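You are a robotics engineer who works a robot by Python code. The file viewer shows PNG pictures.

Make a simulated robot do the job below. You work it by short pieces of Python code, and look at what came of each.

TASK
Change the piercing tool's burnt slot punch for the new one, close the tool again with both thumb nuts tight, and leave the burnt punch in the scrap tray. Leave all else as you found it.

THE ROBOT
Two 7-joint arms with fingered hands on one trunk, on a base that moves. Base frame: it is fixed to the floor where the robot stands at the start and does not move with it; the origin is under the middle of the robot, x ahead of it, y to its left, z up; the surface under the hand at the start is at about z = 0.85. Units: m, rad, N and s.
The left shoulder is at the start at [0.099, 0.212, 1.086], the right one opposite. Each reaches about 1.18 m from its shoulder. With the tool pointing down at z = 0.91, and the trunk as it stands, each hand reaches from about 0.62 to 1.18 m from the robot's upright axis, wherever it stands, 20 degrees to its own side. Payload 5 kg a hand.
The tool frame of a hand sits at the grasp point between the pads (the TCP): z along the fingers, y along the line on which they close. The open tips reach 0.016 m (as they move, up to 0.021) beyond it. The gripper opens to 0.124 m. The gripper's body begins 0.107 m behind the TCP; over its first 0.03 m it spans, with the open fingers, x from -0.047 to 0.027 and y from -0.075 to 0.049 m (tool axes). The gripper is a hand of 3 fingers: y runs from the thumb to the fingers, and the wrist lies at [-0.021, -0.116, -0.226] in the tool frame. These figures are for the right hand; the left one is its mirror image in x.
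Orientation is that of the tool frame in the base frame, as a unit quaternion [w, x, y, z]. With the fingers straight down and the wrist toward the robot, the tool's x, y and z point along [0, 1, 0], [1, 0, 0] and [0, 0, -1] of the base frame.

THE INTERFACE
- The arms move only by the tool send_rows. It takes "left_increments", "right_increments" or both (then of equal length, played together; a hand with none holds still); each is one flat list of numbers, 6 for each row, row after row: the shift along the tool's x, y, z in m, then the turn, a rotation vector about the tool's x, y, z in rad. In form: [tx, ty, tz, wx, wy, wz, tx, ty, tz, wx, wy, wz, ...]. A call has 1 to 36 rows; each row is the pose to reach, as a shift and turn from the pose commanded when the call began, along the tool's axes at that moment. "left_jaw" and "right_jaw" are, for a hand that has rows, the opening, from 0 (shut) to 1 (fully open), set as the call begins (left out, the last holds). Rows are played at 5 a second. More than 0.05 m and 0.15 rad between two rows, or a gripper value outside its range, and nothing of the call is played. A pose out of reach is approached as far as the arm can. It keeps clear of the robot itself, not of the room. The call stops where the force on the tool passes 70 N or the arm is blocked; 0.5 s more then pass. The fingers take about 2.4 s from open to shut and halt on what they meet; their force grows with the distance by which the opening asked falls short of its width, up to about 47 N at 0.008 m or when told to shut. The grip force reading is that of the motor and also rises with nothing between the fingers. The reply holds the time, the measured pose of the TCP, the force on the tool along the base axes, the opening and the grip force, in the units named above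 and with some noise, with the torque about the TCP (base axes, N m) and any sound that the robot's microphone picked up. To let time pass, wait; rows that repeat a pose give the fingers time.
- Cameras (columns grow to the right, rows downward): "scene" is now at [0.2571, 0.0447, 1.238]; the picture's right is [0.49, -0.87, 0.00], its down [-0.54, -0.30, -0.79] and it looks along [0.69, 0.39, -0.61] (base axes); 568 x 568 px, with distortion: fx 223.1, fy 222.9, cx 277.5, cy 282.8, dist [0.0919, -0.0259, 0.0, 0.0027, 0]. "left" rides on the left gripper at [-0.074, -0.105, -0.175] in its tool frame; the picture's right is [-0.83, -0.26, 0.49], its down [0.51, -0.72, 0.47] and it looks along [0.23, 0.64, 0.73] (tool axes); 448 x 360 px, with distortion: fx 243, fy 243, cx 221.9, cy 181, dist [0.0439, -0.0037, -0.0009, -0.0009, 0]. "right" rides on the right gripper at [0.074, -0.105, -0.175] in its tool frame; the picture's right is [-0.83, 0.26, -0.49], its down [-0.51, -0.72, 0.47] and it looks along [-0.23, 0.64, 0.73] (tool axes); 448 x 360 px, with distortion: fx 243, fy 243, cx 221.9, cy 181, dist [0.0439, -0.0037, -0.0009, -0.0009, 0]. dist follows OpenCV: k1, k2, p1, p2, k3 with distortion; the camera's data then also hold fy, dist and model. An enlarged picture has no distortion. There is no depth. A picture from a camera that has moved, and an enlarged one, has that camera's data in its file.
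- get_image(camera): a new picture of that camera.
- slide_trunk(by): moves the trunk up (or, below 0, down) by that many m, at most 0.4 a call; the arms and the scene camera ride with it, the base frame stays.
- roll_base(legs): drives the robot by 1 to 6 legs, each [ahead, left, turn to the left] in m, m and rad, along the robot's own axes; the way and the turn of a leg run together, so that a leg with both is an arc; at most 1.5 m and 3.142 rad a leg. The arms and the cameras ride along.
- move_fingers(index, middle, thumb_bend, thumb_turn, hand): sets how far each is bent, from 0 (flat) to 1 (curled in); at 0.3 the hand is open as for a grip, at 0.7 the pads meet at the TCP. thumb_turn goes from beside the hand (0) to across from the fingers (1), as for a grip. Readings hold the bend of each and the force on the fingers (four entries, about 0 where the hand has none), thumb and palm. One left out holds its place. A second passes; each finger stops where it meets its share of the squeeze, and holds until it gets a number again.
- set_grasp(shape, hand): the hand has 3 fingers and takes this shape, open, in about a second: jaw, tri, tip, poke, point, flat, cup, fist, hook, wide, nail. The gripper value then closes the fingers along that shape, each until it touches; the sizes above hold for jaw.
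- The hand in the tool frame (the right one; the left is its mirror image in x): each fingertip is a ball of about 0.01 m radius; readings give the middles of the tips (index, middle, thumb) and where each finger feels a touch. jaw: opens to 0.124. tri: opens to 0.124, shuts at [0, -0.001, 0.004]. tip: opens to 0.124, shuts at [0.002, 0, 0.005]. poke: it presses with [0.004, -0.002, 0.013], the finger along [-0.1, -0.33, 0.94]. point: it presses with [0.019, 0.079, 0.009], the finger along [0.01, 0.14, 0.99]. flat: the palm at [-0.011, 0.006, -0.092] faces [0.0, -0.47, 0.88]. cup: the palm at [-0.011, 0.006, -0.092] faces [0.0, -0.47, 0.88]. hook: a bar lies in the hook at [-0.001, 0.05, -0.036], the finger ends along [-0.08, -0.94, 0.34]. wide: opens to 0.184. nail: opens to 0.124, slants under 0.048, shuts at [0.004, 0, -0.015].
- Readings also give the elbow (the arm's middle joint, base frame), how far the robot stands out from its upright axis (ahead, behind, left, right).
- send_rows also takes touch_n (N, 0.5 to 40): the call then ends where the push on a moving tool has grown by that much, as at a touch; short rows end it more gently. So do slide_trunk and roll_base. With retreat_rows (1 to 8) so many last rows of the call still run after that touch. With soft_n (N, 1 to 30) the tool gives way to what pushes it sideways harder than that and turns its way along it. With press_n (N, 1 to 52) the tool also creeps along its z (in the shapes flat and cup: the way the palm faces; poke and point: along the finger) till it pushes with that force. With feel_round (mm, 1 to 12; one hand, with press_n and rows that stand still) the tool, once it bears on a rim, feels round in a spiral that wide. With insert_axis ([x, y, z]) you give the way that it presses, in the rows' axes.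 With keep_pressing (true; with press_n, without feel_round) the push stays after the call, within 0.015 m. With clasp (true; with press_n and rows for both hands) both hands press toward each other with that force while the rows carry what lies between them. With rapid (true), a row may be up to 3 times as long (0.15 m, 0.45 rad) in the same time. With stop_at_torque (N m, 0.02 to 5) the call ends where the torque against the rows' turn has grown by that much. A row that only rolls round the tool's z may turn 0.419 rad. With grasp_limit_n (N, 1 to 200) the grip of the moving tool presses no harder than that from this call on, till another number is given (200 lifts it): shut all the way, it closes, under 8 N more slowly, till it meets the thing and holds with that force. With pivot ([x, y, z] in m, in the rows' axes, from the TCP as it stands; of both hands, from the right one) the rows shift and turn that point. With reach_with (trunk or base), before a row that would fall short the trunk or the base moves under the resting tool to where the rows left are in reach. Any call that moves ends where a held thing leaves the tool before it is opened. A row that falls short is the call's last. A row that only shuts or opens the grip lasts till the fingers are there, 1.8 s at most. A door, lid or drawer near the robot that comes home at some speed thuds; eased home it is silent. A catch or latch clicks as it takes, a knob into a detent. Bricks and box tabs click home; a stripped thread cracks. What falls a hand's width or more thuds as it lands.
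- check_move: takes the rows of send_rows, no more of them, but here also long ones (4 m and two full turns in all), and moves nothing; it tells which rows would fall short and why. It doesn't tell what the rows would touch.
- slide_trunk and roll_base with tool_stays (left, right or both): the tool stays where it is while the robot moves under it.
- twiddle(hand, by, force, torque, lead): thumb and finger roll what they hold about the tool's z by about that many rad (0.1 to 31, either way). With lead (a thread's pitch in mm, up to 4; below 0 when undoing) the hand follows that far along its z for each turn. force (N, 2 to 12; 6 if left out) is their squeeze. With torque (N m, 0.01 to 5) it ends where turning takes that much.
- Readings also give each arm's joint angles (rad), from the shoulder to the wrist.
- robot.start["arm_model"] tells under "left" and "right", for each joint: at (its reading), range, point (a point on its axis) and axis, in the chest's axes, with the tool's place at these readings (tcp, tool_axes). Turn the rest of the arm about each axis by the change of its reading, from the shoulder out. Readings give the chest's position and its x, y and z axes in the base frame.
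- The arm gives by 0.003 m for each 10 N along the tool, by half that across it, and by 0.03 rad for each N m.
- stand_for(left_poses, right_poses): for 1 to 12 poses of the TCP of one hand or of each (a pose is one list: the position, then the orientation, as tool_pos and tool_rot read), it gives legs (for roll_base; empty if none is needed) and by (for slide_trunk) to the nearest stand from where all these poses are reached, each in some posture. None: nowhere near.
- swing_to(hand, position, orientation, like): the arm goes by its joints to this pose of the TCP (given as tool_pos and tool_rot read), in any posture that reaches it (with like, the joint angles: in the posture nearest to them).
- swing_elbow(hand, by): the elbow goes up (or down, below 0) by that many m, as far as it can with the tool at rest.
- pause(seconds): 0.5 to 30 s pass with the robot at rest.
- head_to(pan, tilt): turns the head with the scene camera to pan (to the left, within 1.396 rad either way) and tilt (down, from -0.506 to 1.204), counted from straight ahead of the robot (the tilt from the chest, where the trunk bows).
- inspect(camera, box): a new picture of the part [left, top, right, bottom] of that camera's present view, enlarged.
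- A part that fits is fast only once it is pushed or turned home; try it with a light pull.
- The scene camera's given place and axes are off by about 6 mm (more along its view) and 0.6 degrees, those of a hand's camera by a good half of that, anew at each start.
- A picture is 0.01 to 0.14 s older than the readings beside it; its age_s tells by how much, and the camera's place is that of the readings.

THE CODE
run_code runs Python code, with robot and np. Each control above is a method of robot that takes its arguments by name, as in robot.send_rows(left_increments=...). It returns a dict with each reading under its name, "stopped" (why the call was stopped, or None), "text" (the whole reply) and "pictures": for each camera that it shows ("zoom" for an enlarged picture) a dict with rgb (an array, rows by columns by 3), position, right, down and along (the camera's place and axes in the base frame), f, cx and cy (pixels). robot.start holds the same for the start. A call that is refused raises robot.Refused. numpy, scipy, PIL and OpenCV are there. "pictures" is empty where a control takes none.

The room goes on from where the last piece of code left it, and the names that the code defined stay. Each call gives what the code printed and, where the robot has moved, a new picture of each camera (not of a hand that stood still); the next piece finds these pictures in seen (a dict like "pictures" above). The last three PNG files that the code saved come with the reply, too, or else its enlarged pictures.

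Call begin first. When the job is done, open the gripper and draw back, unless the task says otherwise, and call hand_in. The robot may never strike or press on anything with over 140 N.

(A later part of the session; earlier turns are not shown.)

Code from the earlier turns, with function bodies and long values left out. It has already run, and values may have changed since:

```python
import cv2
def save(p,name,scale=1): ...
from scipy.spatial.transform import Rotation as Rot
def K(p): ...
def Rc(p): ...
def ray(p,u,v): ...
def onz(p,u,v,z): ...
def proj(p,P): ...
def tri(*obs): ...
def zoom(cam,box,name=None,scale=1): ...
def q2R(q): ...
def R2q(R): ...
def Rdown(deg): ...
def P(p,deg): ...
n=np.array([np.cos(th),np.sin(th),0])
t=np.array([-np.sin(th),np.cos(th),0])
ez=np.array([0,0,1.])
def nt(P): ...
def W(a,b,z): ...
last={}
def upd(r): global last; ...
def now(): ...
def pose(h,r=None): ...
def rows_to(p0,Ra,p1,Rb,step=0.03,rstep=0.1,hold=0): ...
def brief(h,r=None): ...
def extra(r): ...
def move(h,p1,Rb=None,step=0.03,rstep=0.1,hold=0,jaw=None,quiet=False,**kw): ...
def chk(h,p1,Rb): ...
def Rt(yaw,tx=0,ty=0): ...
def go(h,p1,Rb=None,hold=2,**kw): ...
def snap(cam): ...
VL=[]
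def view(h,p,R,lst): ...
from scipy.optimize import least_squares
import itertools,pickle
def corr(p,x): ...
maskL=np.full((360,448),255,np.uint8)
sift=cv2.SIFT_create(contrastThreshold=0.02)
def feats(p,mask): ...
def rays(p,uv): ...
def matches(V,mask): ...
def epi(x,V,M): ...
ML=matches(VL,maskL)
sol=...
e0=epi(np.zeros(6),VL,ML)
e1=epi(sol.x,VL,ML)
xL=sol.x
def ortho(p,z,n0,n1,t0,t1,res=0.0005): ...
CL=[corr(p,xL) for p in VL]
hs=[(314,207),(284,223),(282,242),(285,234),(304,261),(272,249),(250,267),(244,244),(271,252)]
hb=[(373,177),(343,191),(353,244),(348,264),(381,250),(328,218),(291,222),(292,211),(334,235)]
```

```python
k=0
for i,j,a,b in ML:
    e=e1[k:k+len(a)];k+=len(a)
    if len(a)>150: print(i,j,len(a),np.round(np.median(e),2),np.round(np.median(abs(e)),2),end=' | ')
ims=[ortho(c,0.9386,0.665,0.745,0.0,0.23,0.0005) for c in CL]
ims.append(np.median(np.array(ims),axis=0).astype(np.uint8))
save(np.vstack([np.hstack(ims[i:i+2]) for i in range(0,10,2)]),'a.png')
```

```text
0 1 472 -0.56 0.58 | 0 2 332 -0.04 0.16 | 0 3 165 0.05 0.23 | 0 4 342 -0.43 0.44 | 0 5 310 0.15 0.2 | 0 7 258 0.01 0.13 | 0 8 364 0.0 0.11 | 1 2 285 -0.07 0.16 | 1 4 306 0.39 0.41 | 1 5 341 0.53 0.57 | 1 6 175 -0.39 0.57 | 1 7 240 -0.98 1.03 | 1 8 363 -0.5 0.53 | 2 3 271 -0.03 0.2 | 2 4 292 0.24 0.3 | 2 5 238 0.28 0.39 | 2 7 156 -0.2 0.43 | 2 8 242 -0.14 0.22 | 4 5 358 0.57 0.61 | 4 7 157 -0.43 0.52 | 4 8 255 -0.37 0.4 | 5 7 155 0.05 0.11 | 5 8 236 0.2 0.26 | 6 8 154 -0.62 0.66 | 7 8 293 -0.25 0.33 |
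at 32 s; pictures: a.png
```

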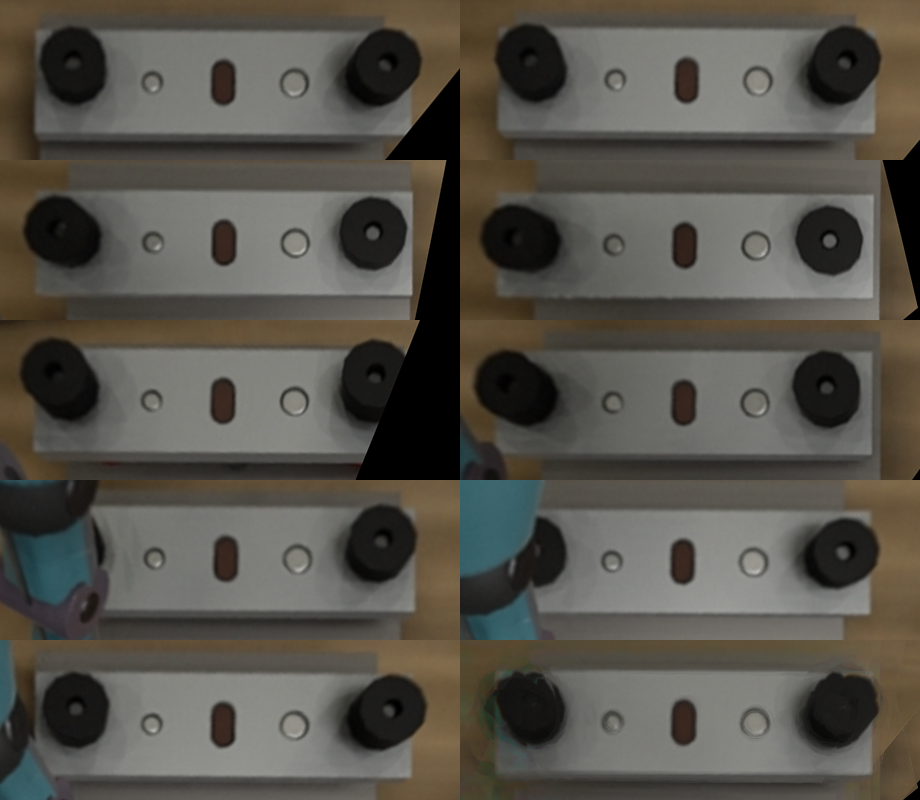

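```python
go('left',W(0.68,0.22,1.04),Rdown(21))
for yaw in (21,50,80,111,-20,-69):
    for nm,pp in (('tool',W(0.704,0.118,0.93)),('holder',W(0.69,-0.12,0.915)),('tray',W(1.0,-0.31,0.88))):
        s=robot.stand_for(right_poses=[list(map(float,pp))+R2q(Rdown(yaw))])
        s2=robot.stand_for(left_poses=[list(map(float,pp))+R2q(Rdown(yaw))])
        print(yaw,nm,'R',s['text'].replace('\n',' '),'   L',s2['text'].replace('\n',' '))
for sh in ('tri','tip'):
    r=upd(robot.set_grasp(shape=sh,hand='left')); print(sh,r['left_fingertips'],r['left_bend'])
    for j in (0.4,0.25,0.1):
        r=upd(robot.send_rows(left_increments=[0]*6*4,left_jaw=j)); print('  ',j,r['left_finger_gap'],r['left_fingertips'],r['left_bend'])
    pp=proj(snap('scene'),pose('left')[0]); zoom('scene',[pp[0]-50,pp[1]-70,pp[0]+50,pp[1]+30],sh+'.png')
zoom('left',[170,150,320,300],'c.png')
```

```text
left t=34 ntz [0.6797 0.2204 1.0397] yaw 21.1 tilt [-0.04  0.25] F [-0.5, -0.06, -0.04] M [0.03, -0.02, 0.01] gap 0.1237 ff 0.1 stop None
  > left joints allow a turn about the tool's z of: [3.84, -2.269]
21 tool R legs: [] by: 0.0    L legs: [] by: 0.0
21 holder R legs: [] by: 0.0    L legs: [] by: 0.0
21 tray R legs: [[0.15, 0.0, 0.0]] by: 0.0    L legs: [[0.15, -0.075, 0.0]] by: 0.0
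50 tool R legs: [] by: 0.0    L legs: [] by: 0.0
50 holder R legs: [] by: 0.0    L legs: [] by: 0.0
50 tray R legs: [[0.15, 0.075, 0.0]] by: 0.0    L legs: [[0.15, 0.0, 0.0]] by: -0.1
80 tool R legs: [] by: 0.0    L legs: [] by: 0.0
80 holder R legs: [] by: 0.0    L legs: [] by: 0.1
80 tray R legs: [[0.225, 0.0, 0.0]] by: 0.0    L legs: [[0.15, 0.0, 0.0], [0.0, 0.0, -0.262]] by: 0.0
111 tool R legs: [[0.0, 0.075, 0.0]] by: 0.0    L legs: [] by: 0.0
111 holder R legs: [] by: 0.0    L legs: [] by: 0.1
111 tray R legs: [[0.3, 0.0, 0.0]] by: 0.0    L legs: [[0.225, -0.15, 0.0]] by: -0.1
-20 tool R legs: [[0.075, 0.0, 0.0]] by: 0.0    L legs: [] by: 0.0
-20 holder R legs: [] by: 0.0    L legs: [] by: 0.0
-20 tray R legs: [[0.15, 0.075, 0.0]] by: 0.0    L legs: [[0.15, 0.0, 0.0]] by: 0.0
-69 tool R legs: [[0.0, 0.15, 0.0]] by: 0.0    L legs: [] by: 0.0
-69 holder R legs: [] by: 0.0    L legs: [] by: 0.0
-69 tray R legs: [[0.225, 0.075, 0.0]] by: 0.0    L legs: [[0.225, 0.0, 0.0]] by: 0.0
tri [[-0.0113, 0.0707, 0.0041], [0.0128, 0.0706, 0.0054], [0.0002, -0.0723, 0.0018]] [0.31, 0.3, 0.3, 0.97]
   0.4 0.0484 [[-0.0122, 0.0344, 0.005], [0.0123, 0.0336, 0.0045], [0.0, -0.035, 0.0044]] [0.54, 0.54, 0.55, 1.0]
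   0.25 0.0306 [[-0.0123, 0.0237, 0.0047], [0.0128, 0.0266, 0.0055], [-0.0002, -0.0264, 0.0045]] [0.6, 0.6, 0.6, 1.0]
   0.1 0.013 [[-0.0123, 0.0156, 0.0048], [0.0123, 0.0166, 0.0053], [0.001, -0.0169, 0.0037]] [0.67, 0.66, 0.66, 1.0]
tip [[-0.0015, 0.0679, 0.004], [0.013, -0.0055, -0.0534], [0.0001, -0.0714, 0.0029]] [0.31, 0.91, 0.3, 0.97]
   0.4 0.0475 [[0.0002, 0.0346, 0.005], [0.0124, -0.0037, -0.057], [0.0001, -0.0355, 0.0029]] [0.53, 0.93, 0.56, 1.0]
   0.25 0.0288 [[-0.0007, 0.0244, 0.0043], [0.0124, -0.0037, -0.057], [-0.0006, -0.0258, 0.0042]] [0.59, 0.93, 0.61, 1.0]
   0.1 0.0124 [[-0.003, 0.016, 0.0041], [0.0124, -0.0037, -0.057], [-0.0001, -0.0168, 0.0035]] [0.65, 0.93, 0.66, 1.0]
at 47 s; pictures: scene, left, tri.png, tip.png, c.png
```

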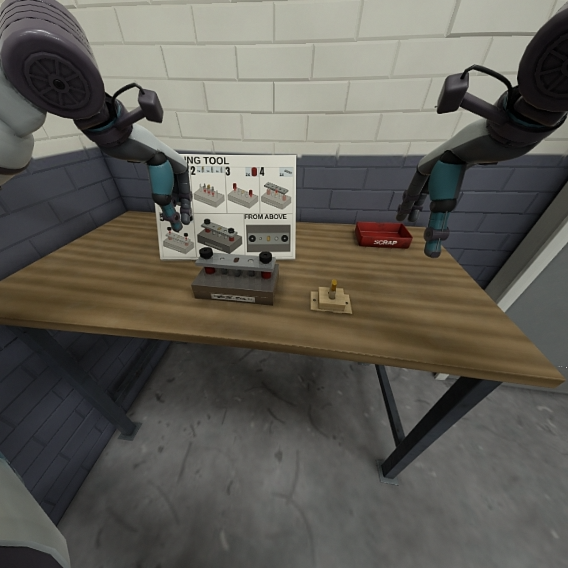

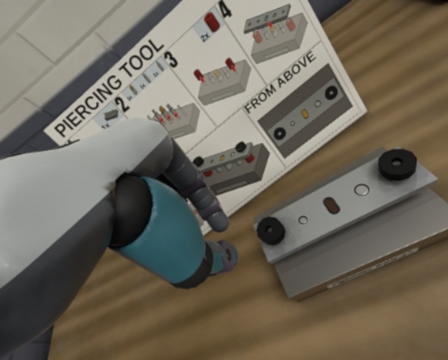

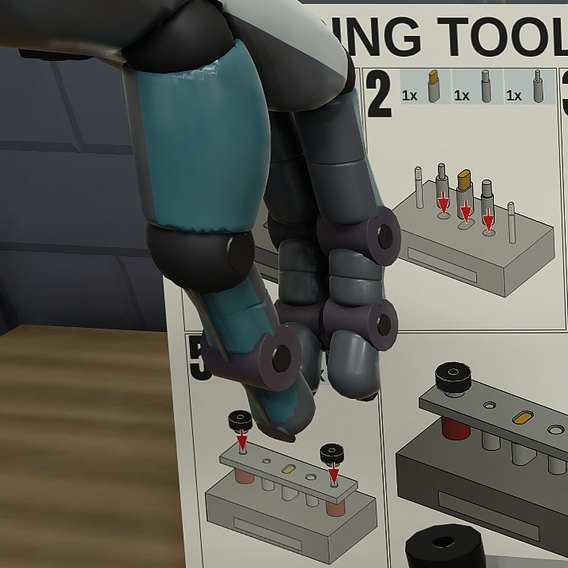

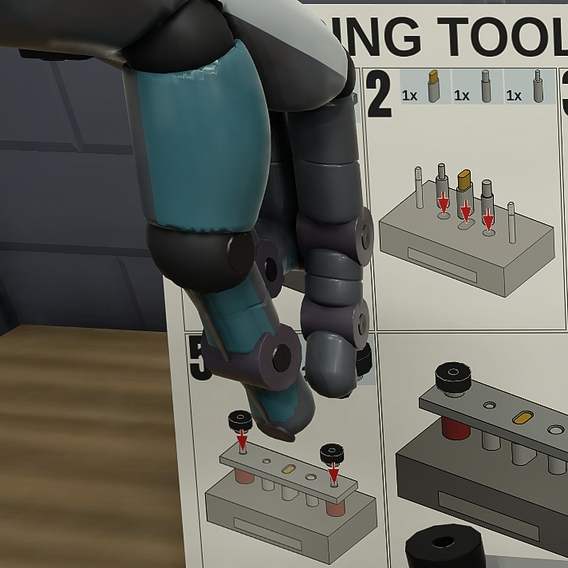

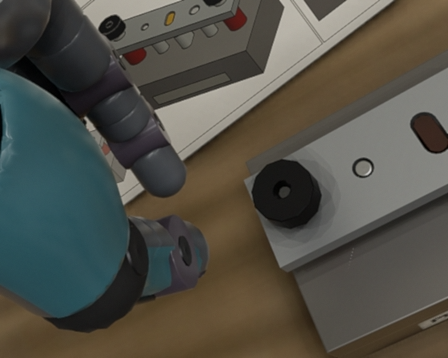

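```python
r=go('left',W(0.64,0.36,1.05),Rdown(21)); print(nt(r['left_elbow']))
VR=[]
now(); VR.append(snap('right'))
for p_,R_ in [(W(0.70,-0.16,1.02),Rt(40)),(W(0.70,-0.05,1.03),Rt(21)),(W(0.70,0.02,1.03),Rt(21)),(W(0.70,0.02,1.03),Rt(0)),(W(0.70,0.04,1.03),Rt(45)),(W(0.70,0.0,1.03),Rt(21,0,18)),(W(0.70,0.03,1.03),Rt(21,-10,-15)),(W(0.70,0.0,1.03),Rt(30,12,0))]:
    view('right',p_,R_,VR)
save(np.vstack([np.hstack([v['rgb'] for v in VR[i:i+3]]) for i in (0,3,6)]),'a.png')
```

```text
left t=49 ntz [0.641  0.3591 1.0487] yaw 20.8 tilt [-0.35 -0.1 ] F [-0.42, 0.78, 0.12] M [0.01, 0.01, 0.03] gap 0.013 ff 0.1 stop None
  > left joints allow a turn about the tool's z of: [2.094, -0.524]
[0.3125 0.5972 0.953 ]
right t=52 ntz [ 0.701 -0.161  1.021] yaw 40.3 tilt [-0.48  0.33] F [-0.14, 0.53, -0.09] M [-0.02, 0.0, 0.02] gap 0.1235 ff 0.1 stop None
  > right joints allow a turn about the tool's z of: [2.967, -3.316]
   elbow [ 0.3735 -0.5533  1.0589] [2.107, 0.428, -1.107, 1.868, 1.208, -1.494, 0.651]
right t=54 ntz [ 0.7022 -0.0498  1.0292] yaw 20.9 tilt [ 0.16 -0.44] F [0.22, -0.05, -0.24] M [0.0, 0.02, 0.02] gap 0.1237 ff 0.0 stop None
  > right joints allow a turn about the tool's z of: [2.269, -3.665]
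   elbow [ 0.4386 -0.4602  1.105 ] [2.218, 0.199, -1.222, 1.841, 1.056, -1.684, 1.152]
right t=57 ntz [0.6994 0.0207 1.0348] yaw 20.8 tilt [-0.19  0.28] F [0.13, 0.38, -0.16] M [-0.01, 0.03, 0.0] gap 0.1237 ff 0.2 stop None
  > right joints allow a turn about the tool's z of: [2.269, -3.665]
   elbow [ 0.4613 -0.4098  1.1367] [2.276, 0.082, -1.283, 1.778, 1.082, -1.66, 1.246]
right t=60 ntz [0.6996 0.0209 1.0272] yaw 0.2 tilt [ 0.15 -0.06] F [0.23, -0.29, -0.43] M [-0.01, 0.04, 0.0] gap 0.1237 ff 0.1 stop None
  > right joints allow a turn about the tool's z of: [1.92, -4.014]
   elbow [ 0.4561 -0.3806  1.2051] [2.443, 0.03, -1.45, 1.731, 1.183, -1.731, 1.644]
right t=63 ntz [0.7016 0.0395 1.029 ] yaw 44.6 tilt [0.24 0.09] F [-0.23, 0.17, 0.35] M [-0.01, 0.01, 0.03] gap 0.1237 ff 0.1 stop None
  > right joints allow a turn about the tool's z of: [2.618, -2.967]
   elbow [ 0.4475 -0.4307  1.1668] [2.361, 0.14, -1.368, 1.754, 1.272, -1.335, 0.881]
right t=66 ntz [ 0.6985 -0.0006  1.0302] yaw 21.2 tilt [ 0.04 17.5 ] F [-0.12, -0.17, 0.22] M [-0.04, -0.01, 0.0] gap 0.1237 ff 0.0 stop None
  > right joints allow a turn about the tool's z of: [2.443, -3.84]
   elbow [ 0.422  -0.4854  1.126 ] [2.262, 0.264, -1.312, 1.871, 1.176, -1.347, 1.361]
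right t=69 ntz [0.6994 0.03   1.0305] yaw 23.5 tilt [ 10.06 -14.51] F [0.3, 0.04, -0.09] M [-0.03, -0.02, -0.03] gap 0.1237 ff 0.0 stop None
  > right joints allow a turn about the tool's z of: [1.745, -3.316]
   elbow [ 0.4525 -0.3719  1.2329] [2.522, 0.017, -1.527, 1.813, 1.042, -1.625, 1.309]
right t=72 ntz [0.7005 0.0013 1.0304] yaw 30.2 tilt [-12.07  -1.58] F [0.27, -0.38, 0.37] M [-0.01, -0.04, 0.03] gap 0.1237 ff 0.0 stop None
  > right joints allow a turn about the tool's z of: [1.92, -2.443]
   elbow [ 0.4467 -0.4189  1.1824] [2.388, 0.115, -1.381, 1.637, 1.407, -1.534, 1.007]
at 72 s; pictures: scene, right, left, a.png
```

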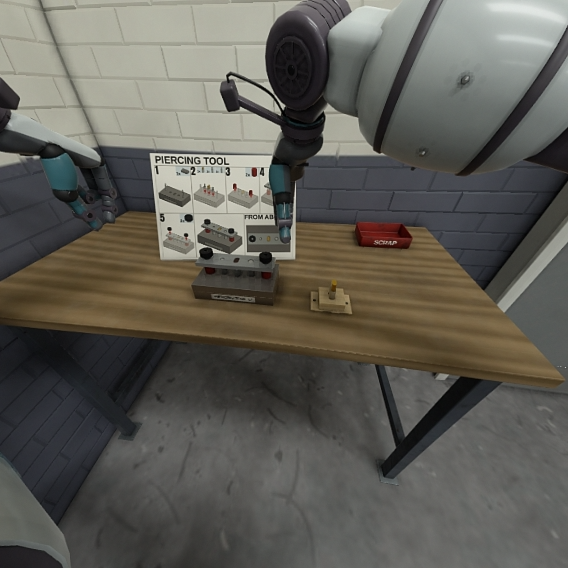

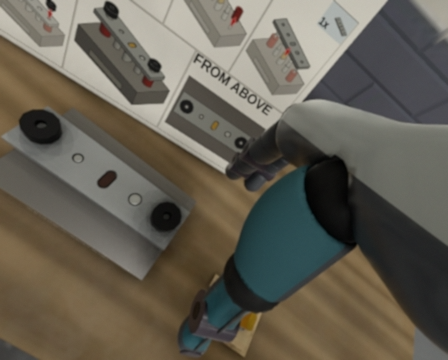

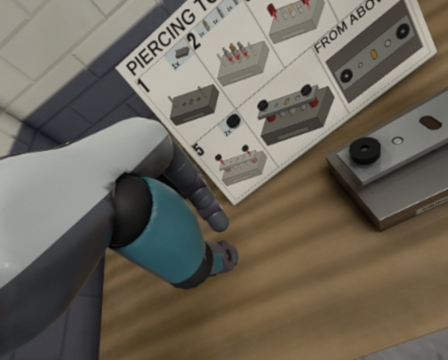

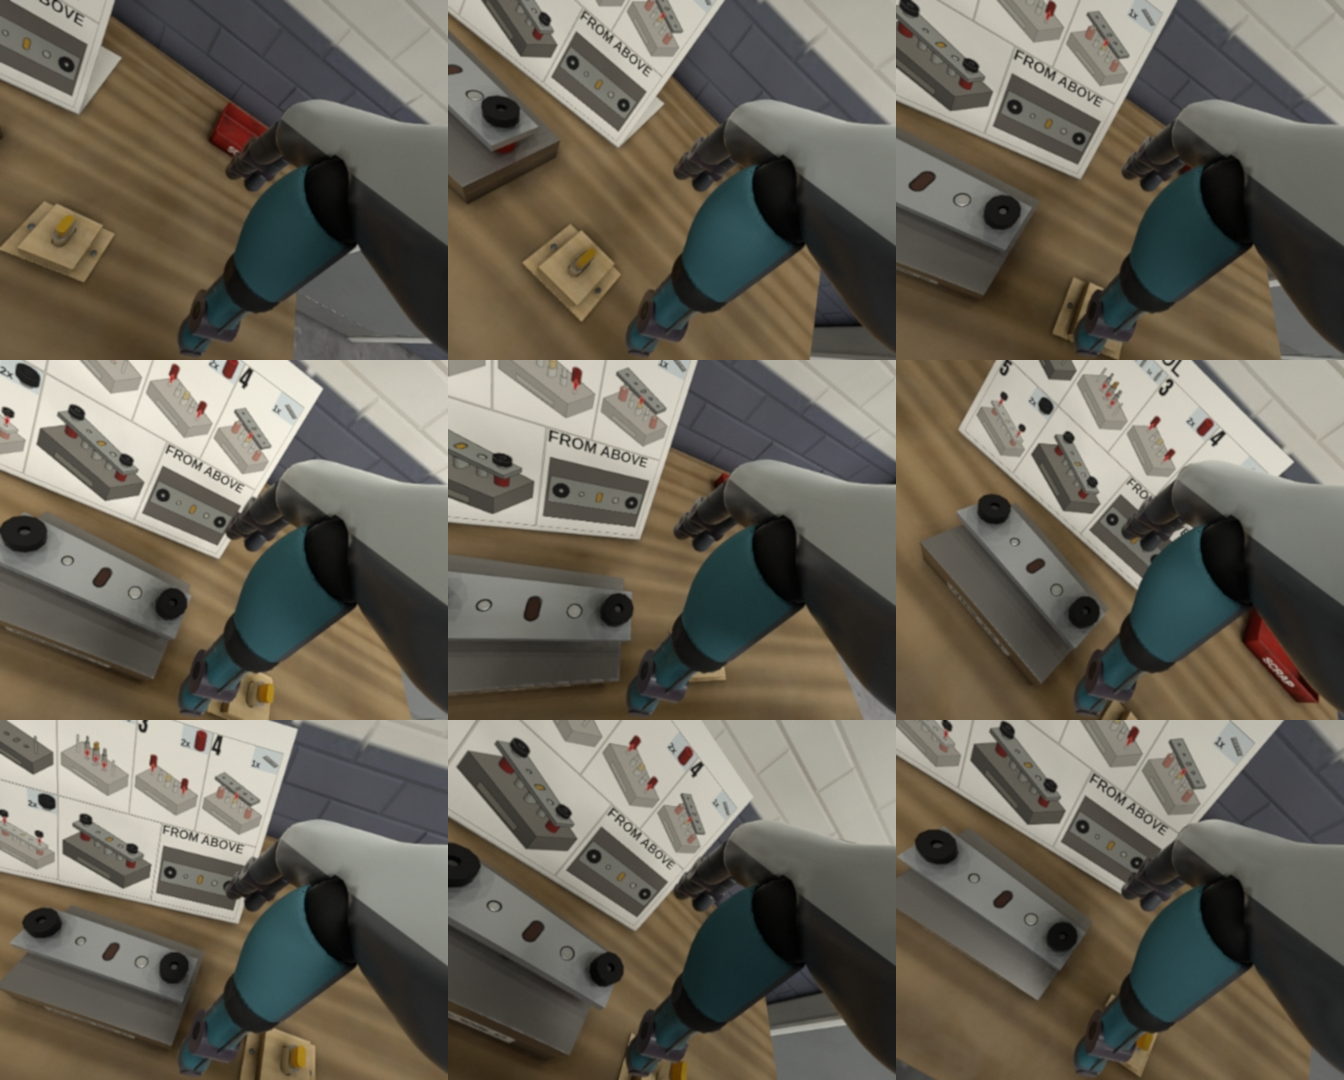

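```python
go('right',W(0.70,-0.2,1.04),Rdown(21)); now()
VS=[zoom('scene',[145,140,305,300]),zoom('scene',[185,220,285,320]),zoom('scene',[215,150,305,240]),zoom('scene',[145,150,235,240])]
ZH=zoom('scene',[300,265,365,330])
ALL=VL+VR+VS; grp=[0]*len(VL)+[1]*len(VR)+[2]*len(VS)
mR=np.full((360,448),255,np.uint8)
cv2.fillPoly(mR,[np.array([(448,115),(320,92),(280,105),(218,165),(235,200),(235,235),(215,280),(185,295),(170,360),(448,360)])],0)
FF=[feats(p,[maskL,mR,np.full(p['rgb'].shape[:2],255,np.uint8)][g]) for p,g in zip(ALL,grp)]
RY=[rays(p,f[0]) for p,f in zip(ALL,FF)]
bf=cv2.BFMatcher(); PM=[]
for i,j in itertools.combinations(range(len(ALL)),2):
    if grp[i]==2 and grp[j]==2: continue
    m=[a for a,b in bf.knnMatch(FF[i][1],FF[j][1],k=2) if a.distance<0.72*b.distance]
    if len(m)<15: continue
    a=np.array([x.queryIdx for x in m]);b=np.array([x.trainIdx for x in m])
    A=RY[i][a];B=RY[j][b]
    E,inl=cv2.findEssentialMat(A[:,:2]/A[:,2:],B[:,:2]/B[:,2:],np.eye(3),cv2.RANSAC,0.999,0.6/243)
    if inl is None: continue
    inl=inl[:,0]>0
    if inl.sum()>=15: PM.append((i,j,a[inl],b[inl]))
print(len(PM),sum(len(m[2]) for m in PM))
par={}
def find(x):
    while par.setdefault(x,x)!=x:
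        par[x]=par[par[x]]; x=par[x]
    return x
for i,j,a,b in PM:
    for u,v in zip(a,b): par[find((i,int(u)))]=find((j,int(v)))
T={}
for k in list(par): T.setdefault(find(k),[]).append(k)
TR=[v for v in T.values() if len(v)>=3 and len(set(a for a,b in v))==len(v)]
print(len(TR),sum(map(len,TR)))
oc=np.array([a for v in TR for a,b in v]); op=np.array([k for k,v in enumerate(TR) for _ in v]); orr=np.array([RY[a][b] for v in TR for a,b in v])
NH=len(VL)+len(VR)
def cams(x):
    C=[]
    for i,p in enumerate(ALL):
        c=corr(p,x[6*grp[i]:6*grp[i]+6])
        if i<NH: c=corr(c,x[18+6*i:24+6*i])
        C.append(c)
    return C
def resid(x,w,full=False):
    C=cams(x); Rs=np.array([Rc(c) for c in C]); Os=np.array([c['position'] for c in C])
    d=np.einsum('nij,nj->ni',Rs[oc],orr); o=Os[oc]
    M=(np.eye(3)-d[:,:,None]*d[:,None,:])*w[:,None,None]**2
    A=np.zeros((len(TR),3,3));b=np.zeros((len(TR),3)); np.add.at(A,op,M); np.add.at(b,op,np.einsum('nij,nj->ni',M,o))
    X=np.linalg.solve(A+1e-9*np.eye(3),b[...,None])[...,0]
    v=X[op]-o; v/=np.linalg.norm(v,axis=1)[:,None]; e=(v-d)*243
    if full: return e,X
    pri=np.r_[np.tile([.005]*3+[.008]*3,2),[.01]*3+[.015]*3,np.tile([.0007]*3+[.002]*3,NH)]
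    return np.r_[(e*w[:,None]).ravel()/0.25,x/pri]
x=np.zeros(18+6*NH); x[:6]=xL; w=np.ones(len(oc))
for thr in (6,2,0.8,0.4,0.3):
    e,X=resid(x,w,True); en=np.linalg.norm(e,axis=1); w=1/(1+(en/thr)**2)
    s=least_squares(resid,x,args=(w,),x_scale=0.002,max_nfev=4); x=s.x
    print(thr,np.median(np.linalg.norm(resid(x,w,True)[0],axis=1)))
print(x[:18].reshape(3,6)); print((x[18:].reshape(-1,6)*1000).round(1))
print(np.sqrt(np.diag(np.linalg.inv(s.jac.T@s.jac)))[:18])
xba=x
```

```text
right t=75 ntz [ 0.6999 -0.2001  1.04  ] yaw 21.1 tilt [ 0.16 -0.03] F [-0.18, -0.32, -0.16] M [0.01, 0.01, -0.01] gap 0.1237 ff 0.0 stop None
  > right joints allow a turn about the tool's z of: [2.618, -3.491]
206 21743
787 5038
6 0.16197612537202655
2 0.1485551205448652
0.8 0.14154931265211113
0.4 0.13218242412780262
0.3 0.1251963431582337
[[ 0.0034 -0.0033 -0.0038  0.0055 -0.0048 -0.0038]
 [ 0.0004  0.0006  0.0112  0.0003 -0.0039  0.0024]
 [-0.0047  0.0035 -0.0006 -0.0048 -0.0023 -0.0065]]
[[-0.2  0.4 -0.8  0.6  1.9 -0. ]
 [-0.4  1.  -0.1 -1.3 -0.4 -0.9]
 [-0.1 -0.  -0.4 -1.1 -1.  -1. ]
 [-0.1 -0.2  0.5 -0.1 -1.3 -0.9]
 [-0.2  0.7 -0.6 -0.6  0.6  0.9]
 [-0.1 -0.5  0.1  0.8  0.4 -0.6]
 [ 0.4  0.4  1.  -0.1  1.4  0.6]
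 [ 0.5 -0.9 -0.3  1.1  0.2  0.7]
 [ 0.3 -0.8  0.6  1.  -2.2  1. ]
 [ 0.2 -0.1 -0.2  0.5  0.6 -0.1]
 [ 0.2 -0.2 -0.2  1.4  0.1  0.5]
 [-0.4  0.3 -0.8 -0.1 -1.6  1. ]
 [-0.  -0.3  1.1 -0.4  0.8 -0.4]
 [-0.4 -0.2  0.1 -0.  -1.3 -0.3]
 [ 0.6  0.1  0.6 -1.7  1.3  0.1]
 [-0.3 -0.  -0.1  1.1  0.9 -1.1]
 [ 0.2  0.3 -0.4 -0.5 -0.1 -0.1]
 [-0.1  0.1  0.2 -0.3 -1.   0.5]]
[0.0008 0.0008 0.0011 0.0017 0.0019 0.002  0.0009 0.0008 0.001  0.0019 0.0019 0.002  0.0018 0.0019 0.0019 0.0026 0.0026 0.002 ]
at 75 s; pictures: scene, right, 158_zoom.png, 159_zoom.png, 160_zoom.png
```

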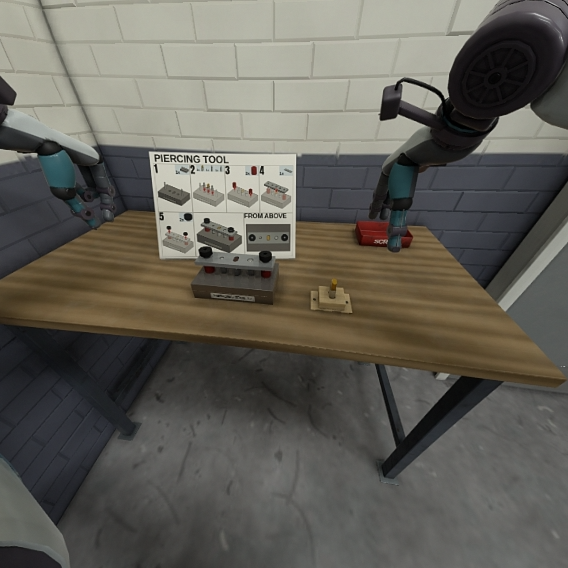

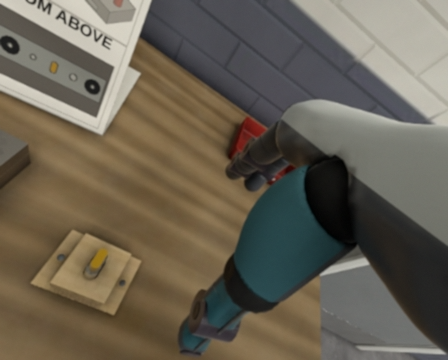

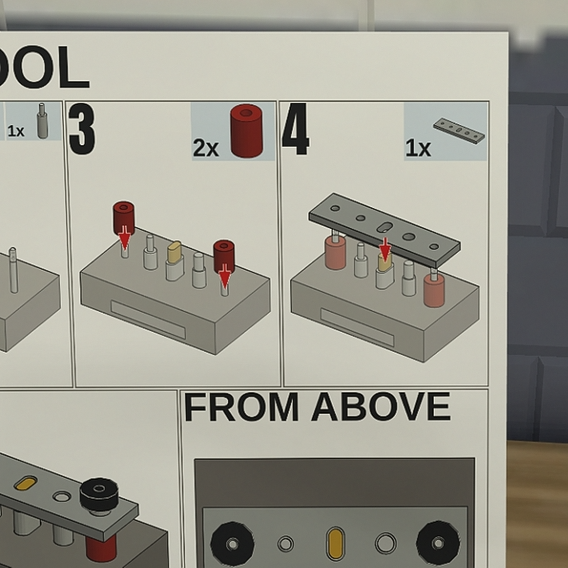

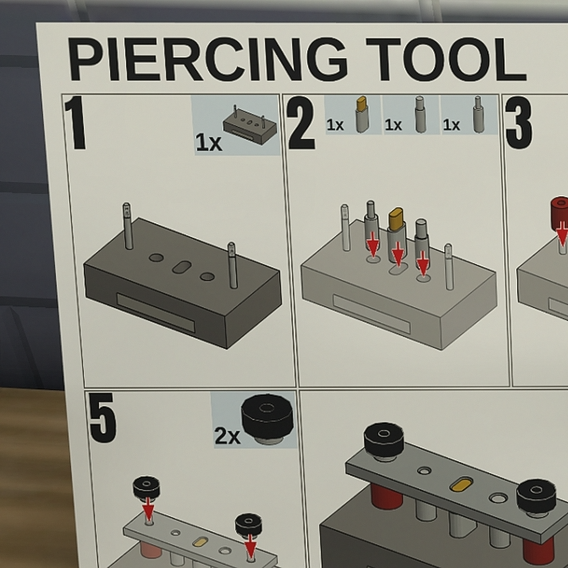

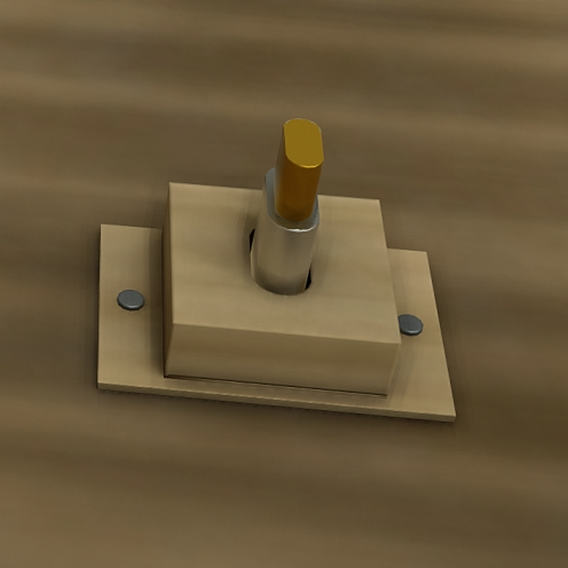

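```python
CA=cams(xba); XM={'left':xba[:6],'right':xba[6:12],'scene':xba[12:18]}
def cal(p,cam): return corr(p,XM[cam])
print(nt(tri(*[(c,*u) for c,u in zip(CA,hs)])[0]),tri(*[(c,*u) for c,u in zip(CA,hs)])[1])
print(nt(tri(*[(c,*u) for c,u in zip(CA,hb)])[0]),tri(*[(c,*u) for c,u in zip(CA,hb)])[1])
idx=[0,1,2,3,4,8,12,14,15,16,17,19]
def g(im): return cv2.cvtColor(im,cv2.COLOR_RGB2GRAY).astype(float)
for z in np.arange(0.932,0.946,0.001):
    ims=np.array([g(ortho(CA[i],z,0.69,0.72,0.07,0.17,0.0005)) for i in idx]); ims=(ims-ims.mean((1,2),keepdims=True))/ims.std((1,2),keepdims=True)
    print('%.3f %.4f'%(z,ims.var(0).mean()),end=' | ')
def mark(p,pts,r=0.01,col=(0,255,0),sc=2):
    im=cv2.resize(p['rgb'],None,fx=sc,fy=sc,interpolation=cv2.INTER_CUBIC)
    for X_ in pts:
        v=X_-p['position']; v/=np.linalg.norm(v); a=np.cross(v,[0,0,1.]); a/=np.linalg.norm(a); b=np.cross(v,a)
        ring=np.array([X_+r*(np.cos(k)*a+np.sin(k)*b) for k in np.linspace(0,2*np.pi,40)])
        uv=(proj(p,ring)+0.5)*sc-0.5; cv2.polylines(im,[np.round(uv*8).astype(np.int32)],True,col,1,cv2.LINE_AA,3)
    return im
def tips(h,r=None):
    r=r or last; p,R=pose(h,r); return np.array([p+R@np.array(f) for f in r[h+'_fingertips']])
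now()
a=cal(zoom('left',[170,170,290,290]),'left'); b=cal(zoom('right',[160,140,330,360]),'right')
save(np.hstack([mark(a,tips('left')),mark(b,tips('right'))]),'b.png')
pp=proj(snap('scene'),pose('right')[0]); a=cal(zoom('scene',[pp[0]-40,pp[1]-50,pp[0]+40,pp[1]+30]),'scene')
pp=proj(snap('scene'),pose('left')[0]); b=cal(zoom('scene',[pp[0]-40,pp[1]-50,pp[0]+40,pp[1]+30]),'scene')
save(np.hstack([mark(b,tips('left'),sc=1),mark(a,tips('right'),sc=1)]),'c.png')
ims=[ortho(CA[i],0.939,0.665,0.745,0.0,0.23,0.0005) for i in idx]
save(np.vstack([np.hstack(ims[i:i+2]) for i in range(0,12,2)]),'a.png')
```

```text
[0.7026 0.1521 0.9362] [0.0002 0.0005 0.0003 0.0004 0.0005 0.001  0.0001 0.0003 0.0004]
[0.7037 0.0805 0.9356] [0.0009 0.0007 0.0003 0.0008 0.0003 0.0004 0.0001 0.0003 0.0008]
0.932 0.2435 | 0.933 0.2098 | 0.934 0.1755 | 0.935 0.1395 | 0.936 0.1056 | 0.937 0.0893 | 0.938 0.1037 | 0.939 0.1368 | 0.940 0.1715 | 0.941 0.2061 | 0.942 0.2402 | 0.943 0.2729 | 0.944 0.3056 | 0.945 0.3350 |
at 76 s; pictures: scene, b.png, c.png, a.png
```

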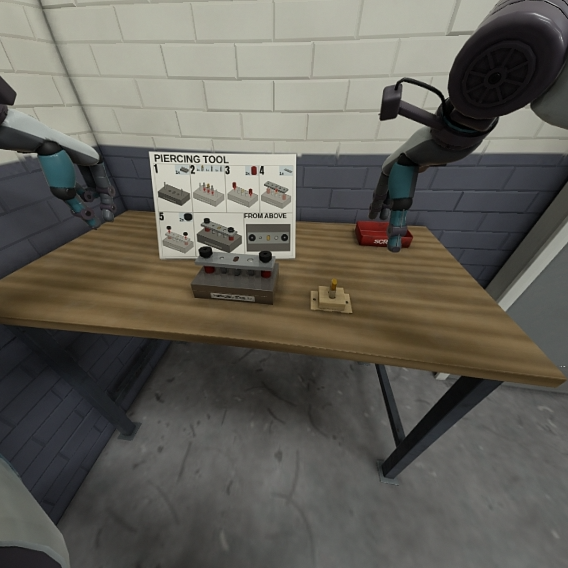

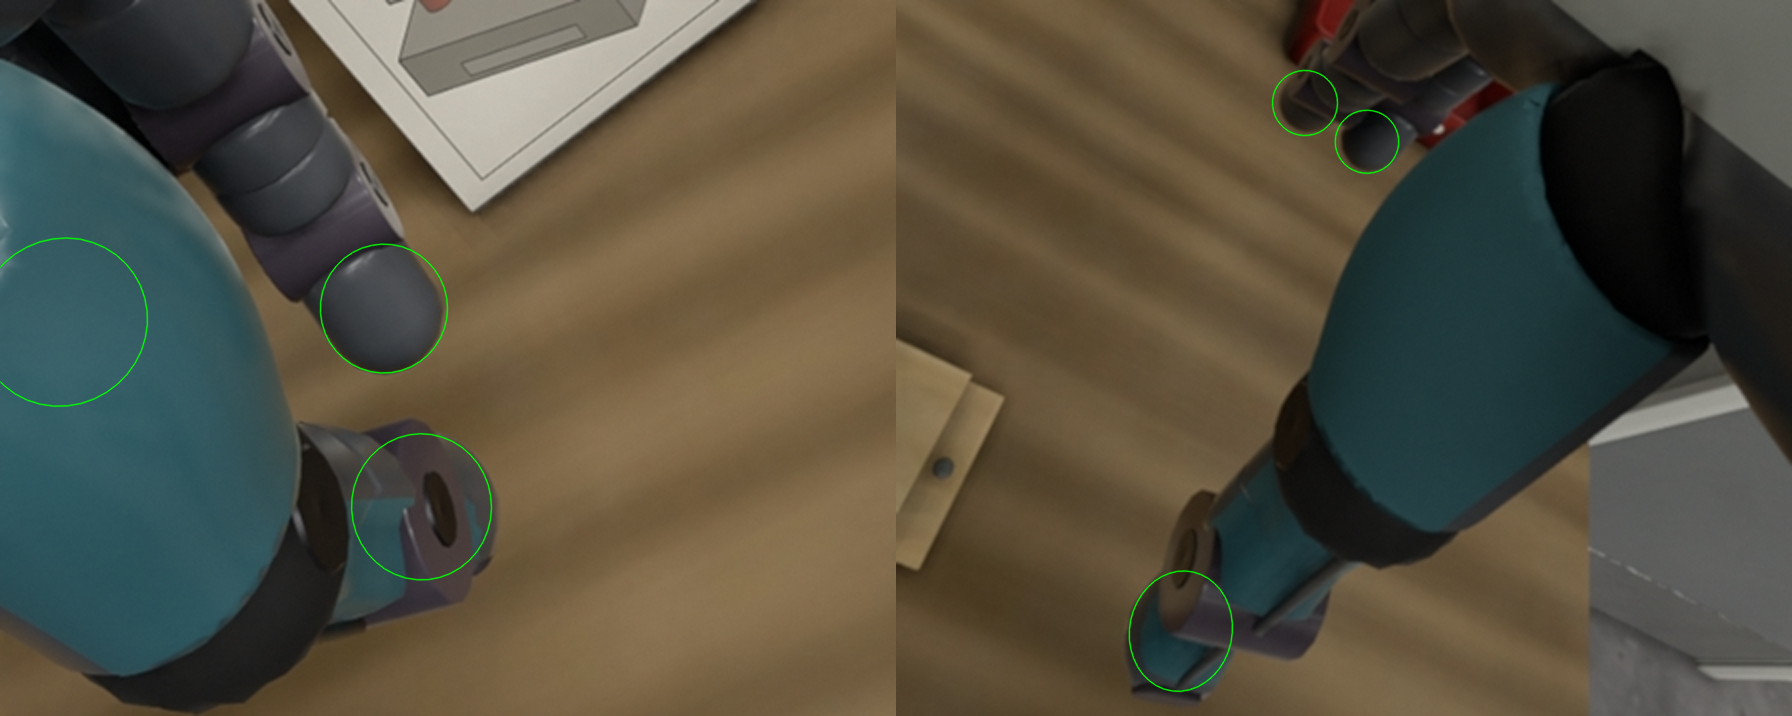

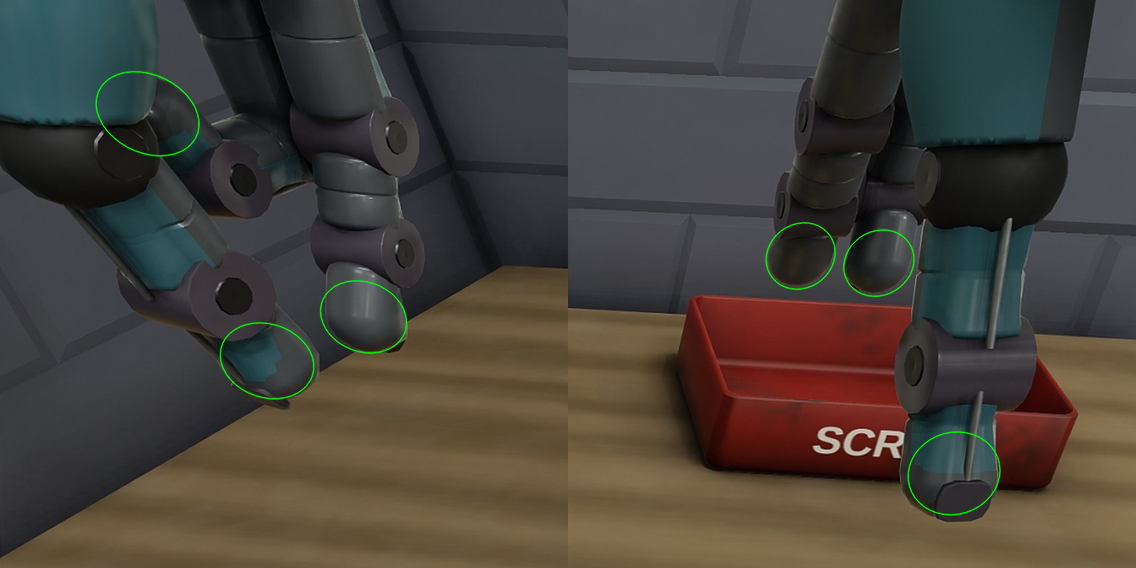

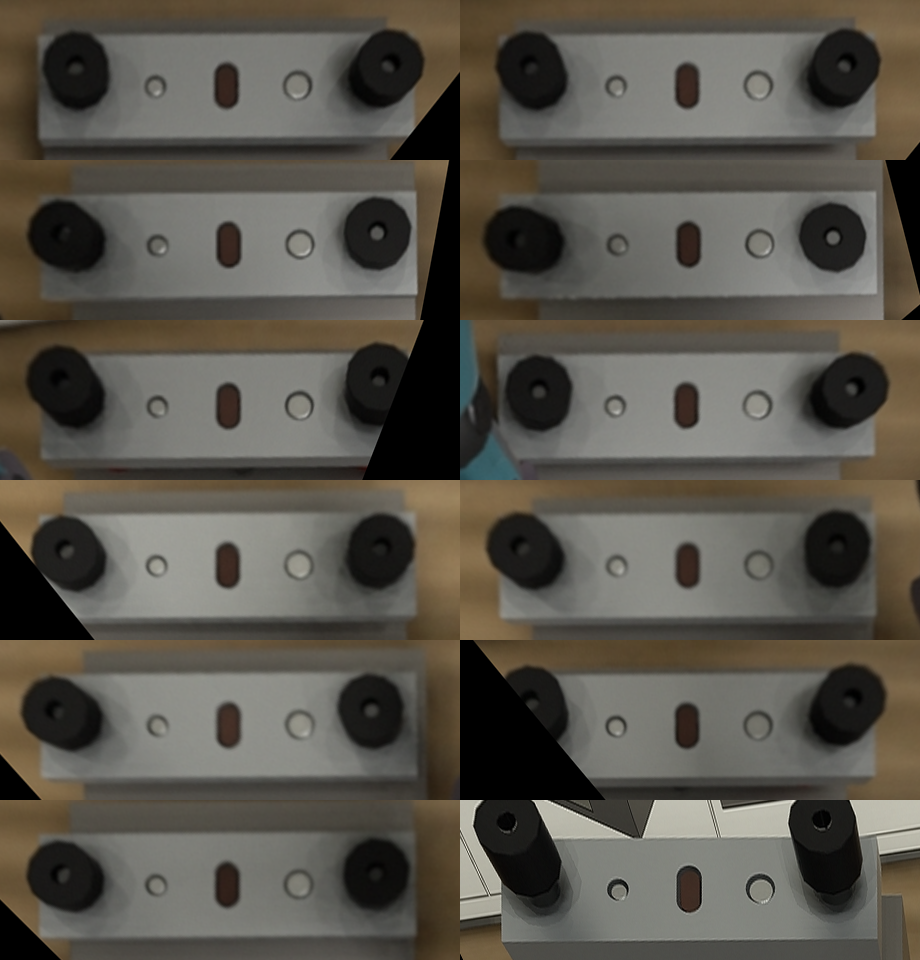

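```python
def grid(im,n0,n1,t0,t1,res,step=0.01):
    im=np.ascontiguousarray(im).copy()
    for v in np.arange(np.ceil(t0/step)*step,t1,step):
        x_=int(round((t1-v)/res)); cv2.line(im,(x_,0),(x_,8),(255,255,0),1); cv2.putText(im,'%d'%round(v*1000),(x_-12,20),0,0.35,(255,255,0),1)
    for v in np.arange(np.ceil(n0/step)*step,n1,step):
        y_=int(round((n1-v)/res)); cv2.line(im,(0,y_),(8,y_),(255,255,0),1); cv2.putText(im,'%d'%round(v*1000),(10,y_+4),0,0.35,(255,255,0),1)
    return im
def bestz(box,zs,ids):
    o=[]
    for z in zs:
        ims=np.array([g(ortho(CA[i],z,*box,0.0005)) for i in ids]); ims=(ims-ims.mean((1,2),keepdims=True))/ims.std((1,2),keepdims=True); o.append(ims.var(0).mean())
    return zs[np.argmin(o)],min(o)
print(bestz((0.685,0.721,0.022,0.058),np.arange(0.948,0.97,0.0005),[1,2,3,5,8,11,12,14,15,17]))
print(bestz((0.685,0.721,0.174,0.21),np.arange(0.948,0.97,0.0005),[0,1,8,12,14,15,17]))
box=(0.665,0.745,0.01,0.22); out=[]
for z in (0.937,0.958):
    out.append(grid(np.median([ortho(CA[i],z,*box,0.0002) for i in idx],axis=0).astype(np.uint8),*box,0.0002))
save(np.vstack(out),'a.png')
def front(p,n_,t0,t1,z0,z1,res=0.0002):
    ts=np.arange(t1,t0,-res); zs=np.arange(z1,z0,-res); T,Z=np.meshgrid(ts,zs); Pp=n_*n+T[...,None]*t+Z[...,None]*ez
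    uv=proj(p,Pp.reshape(-1,3)).reshape(T.shape+(2,)).astype(np.float32); return cv2.remap(p['rgb'],uv[...,0],uv[...,1],cv2.INTER_CUBIC)
save(CA[19],'b.png',2)
```

```text
(np.float64(0.9549999999999992), np.float64(0.12805592806410038))
(np.float64(0.956999999999999), np.float64(0.18536514494030176))
at 76 s; pictures: a.png, b.png
```

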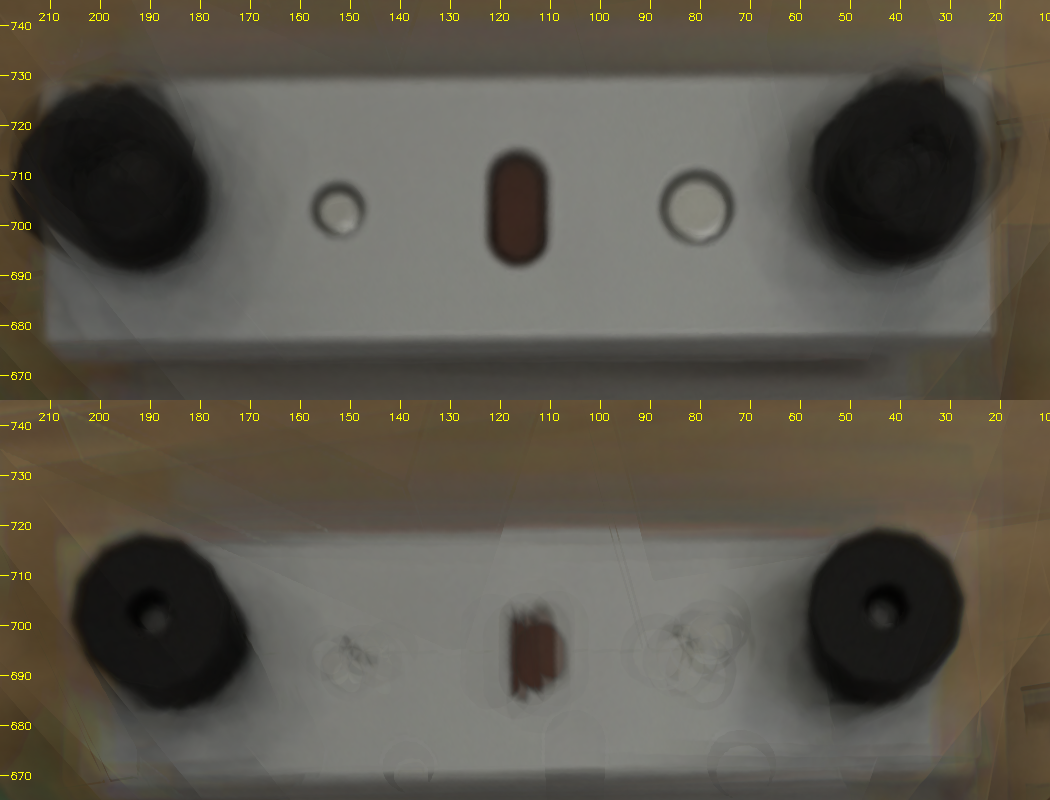

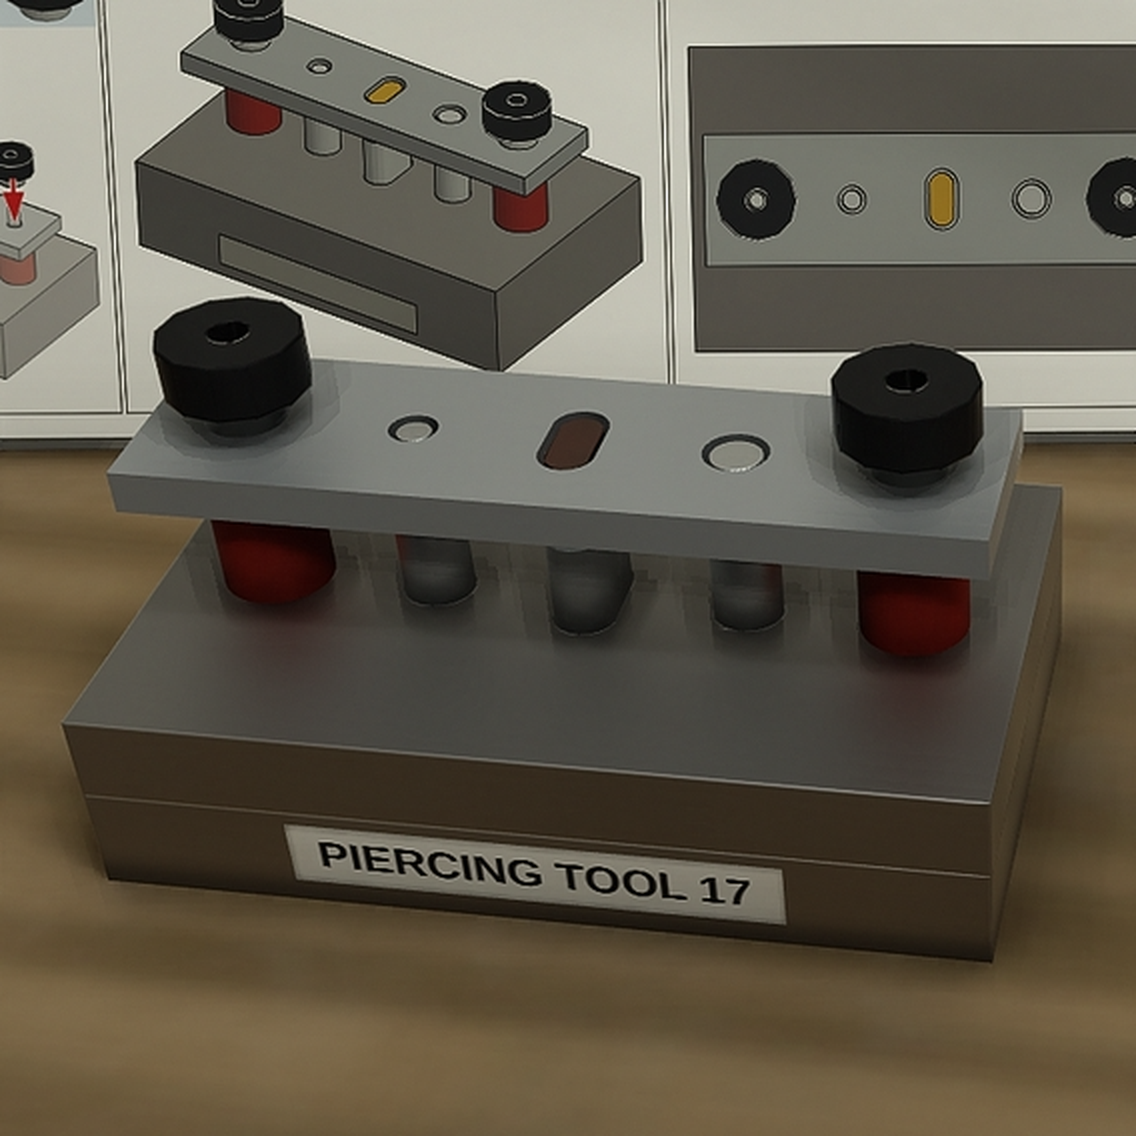

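```python
YAW=21.45
C0=W(0.7035,0.1164,0); Rz=lambda d:Rot.from_euler('z',d,degrees=True).as_matrix()
def T_(a,b,z): return C0+Rz(YAW)@np.array([a,b,z])     # tool-frame point: a away, b left
def Tinv(P): return (np.array(P)-C0)@Rz(YAW)
def circ(c,r,R=np.eye(3)): return np.array([c+R@np.array([r*np.cos(k),r*np.sin(k),0]) for k in np.linspace(0,2*np.pi,49)])
def stad(c,L,Wd,yaw):
    r=Wd/2;h=L/2-r; pts=[[h+r*np.cos(k),r*np.sin(k),0] for k in np.linspace(-np.pi/2,np.pi/2,16)]+[[-h+r*np.cos(k),r*np.sin(k),0] for k in np.linspace(np.pi/2,3*np.pi/2,16)]
    pts.append(pts[0]); R=Rz(yaw) if np.isscalar(yaw) else yaw; return c+np.array(pts)@R.T
def rect(a,b,z): return np.array([T_(i*a/2,j*b/2,z) for i,j in((1,1),(1,-1),(-1,-1),(-1,1),(1,1))])
def draw(p,curves,sc=2,col=(0,255,0)):
    im=cv2.resize(p['rgb'],None,fx=sc,fy=sc,interpolation=cv2.INTER_CUBIC)
    for c in curves:
        uv=(proj(p,c)+0.5)*sc-0.5; cv2.polylines(im,[np.round(uv*8).astype(np.int32)],False,col,1,cv2.LINE_AA,3)
    return im
c=CA[19]
def hit_a(c,u,v,a):
    o,d=ray(c,u,v); o2=Tinv(o); d2=d@Rz(YAW); return o2+d2*(a-o2[0])/d2[0]
def hit_b(c,u,v,b):
    o,d=ray(c,u,v); o2=Tinv(o); d2=d@Rz(YAW); return o2+d2*(b-o2[1])/d2[1]
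for uv in [(109,473),(117,511),(990,541),(990,579)]: print('plate',hit_a(c,uv[0]/2-.25,uv[1]/2-.25,-0.026))
for z in (0.888,0.89,0.892,0.894): print(z,[Tinv(onz(c,u/2-.25,v/2-.25,z))[:2] for u,v in [(63,722),(991,802),(1062,488)]])
for z in (0.848,0.85,0.852): print(z,[Tinv(onz(c,u/2-.25,v/2-.25,z))[:2] for u,v in [(108,879),(993,961)]])
print('nut top',hit_a(c,907/2-.25,380/2-.25,0),hit_a(c,228/2-.25,331/2-.25,0))
print('nut head bottom',hit_a(c,903/2-.25,472/2-.25,-0.015),'front top',hit_a(c,903/2-.25,418/2-.25,-0.015))
cur=[rect(0.052,0.19,0.937),rect(0.052,0.19,0.927),rect(0.12,0.2,0.891),rect(0.12,0.2,0.85)]
for b in(-0.074,0.074): cur+=[circ(T_(0,b,0.958),0.015),circ(T_(0,b,0.944),0.015),circ(T_(0,b,0.937),0.009),circ(T_(0,b,0.891),0.012)]
cur+=[stad(T_(0,0,0.937),0.024,0.012,YAW),stad(T_(0,0,0.891),0.028,0.016,YAW),circ(T_(0,0.036,0.891),0.008),circ(T_(0,-0.036,0.891),0.008)]
save(draw(c,cur),'a.png')
```

```text
plate [-0.026   0.094   0.9372]
plate [-0.026   0.0945  0.9275]
plate [-0.026  -0.0947  0.9372]
plate [-0.026  -0.0946  0.9276]
0.888 [array([-0.0506,  0.1053]), array([-0.0503, -0.098 ]), array([ 0.0698, -0.0979])]
0.89 [array([-0.053 ,  0.1038]), array([-0.0527, -0.0983]), array([ 0.0668, -0.0982])]
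0.892 [array([-0.0553,  0.1022]), array([-0.055 , -0.0987]), array([ 0.0638, -0.0986])]
0.894 [array([-0.0576,  0.1007]), array([-0.0573, -0.099 ]), array([ 0.0608, -0.0989])]
0.848 [array([-0.0566,  0.1019]), array([-0.0564, -0.0989])]
0.85 [array([-0.0587,  0.1006]), array([-0.0584, -0.0992])]
0.852 [array([-0.0607,  0.0992]), array([-0.0605, -0.0995])]
nut top [ 0.     -0.0736  0.9581] [0.     0.0737 0.9583]
nut head bottom [-0.015  -0.0749  0.9451] front top [-0.015  -0.0753  0.9582]
at 76 s; pictures: a.png
```

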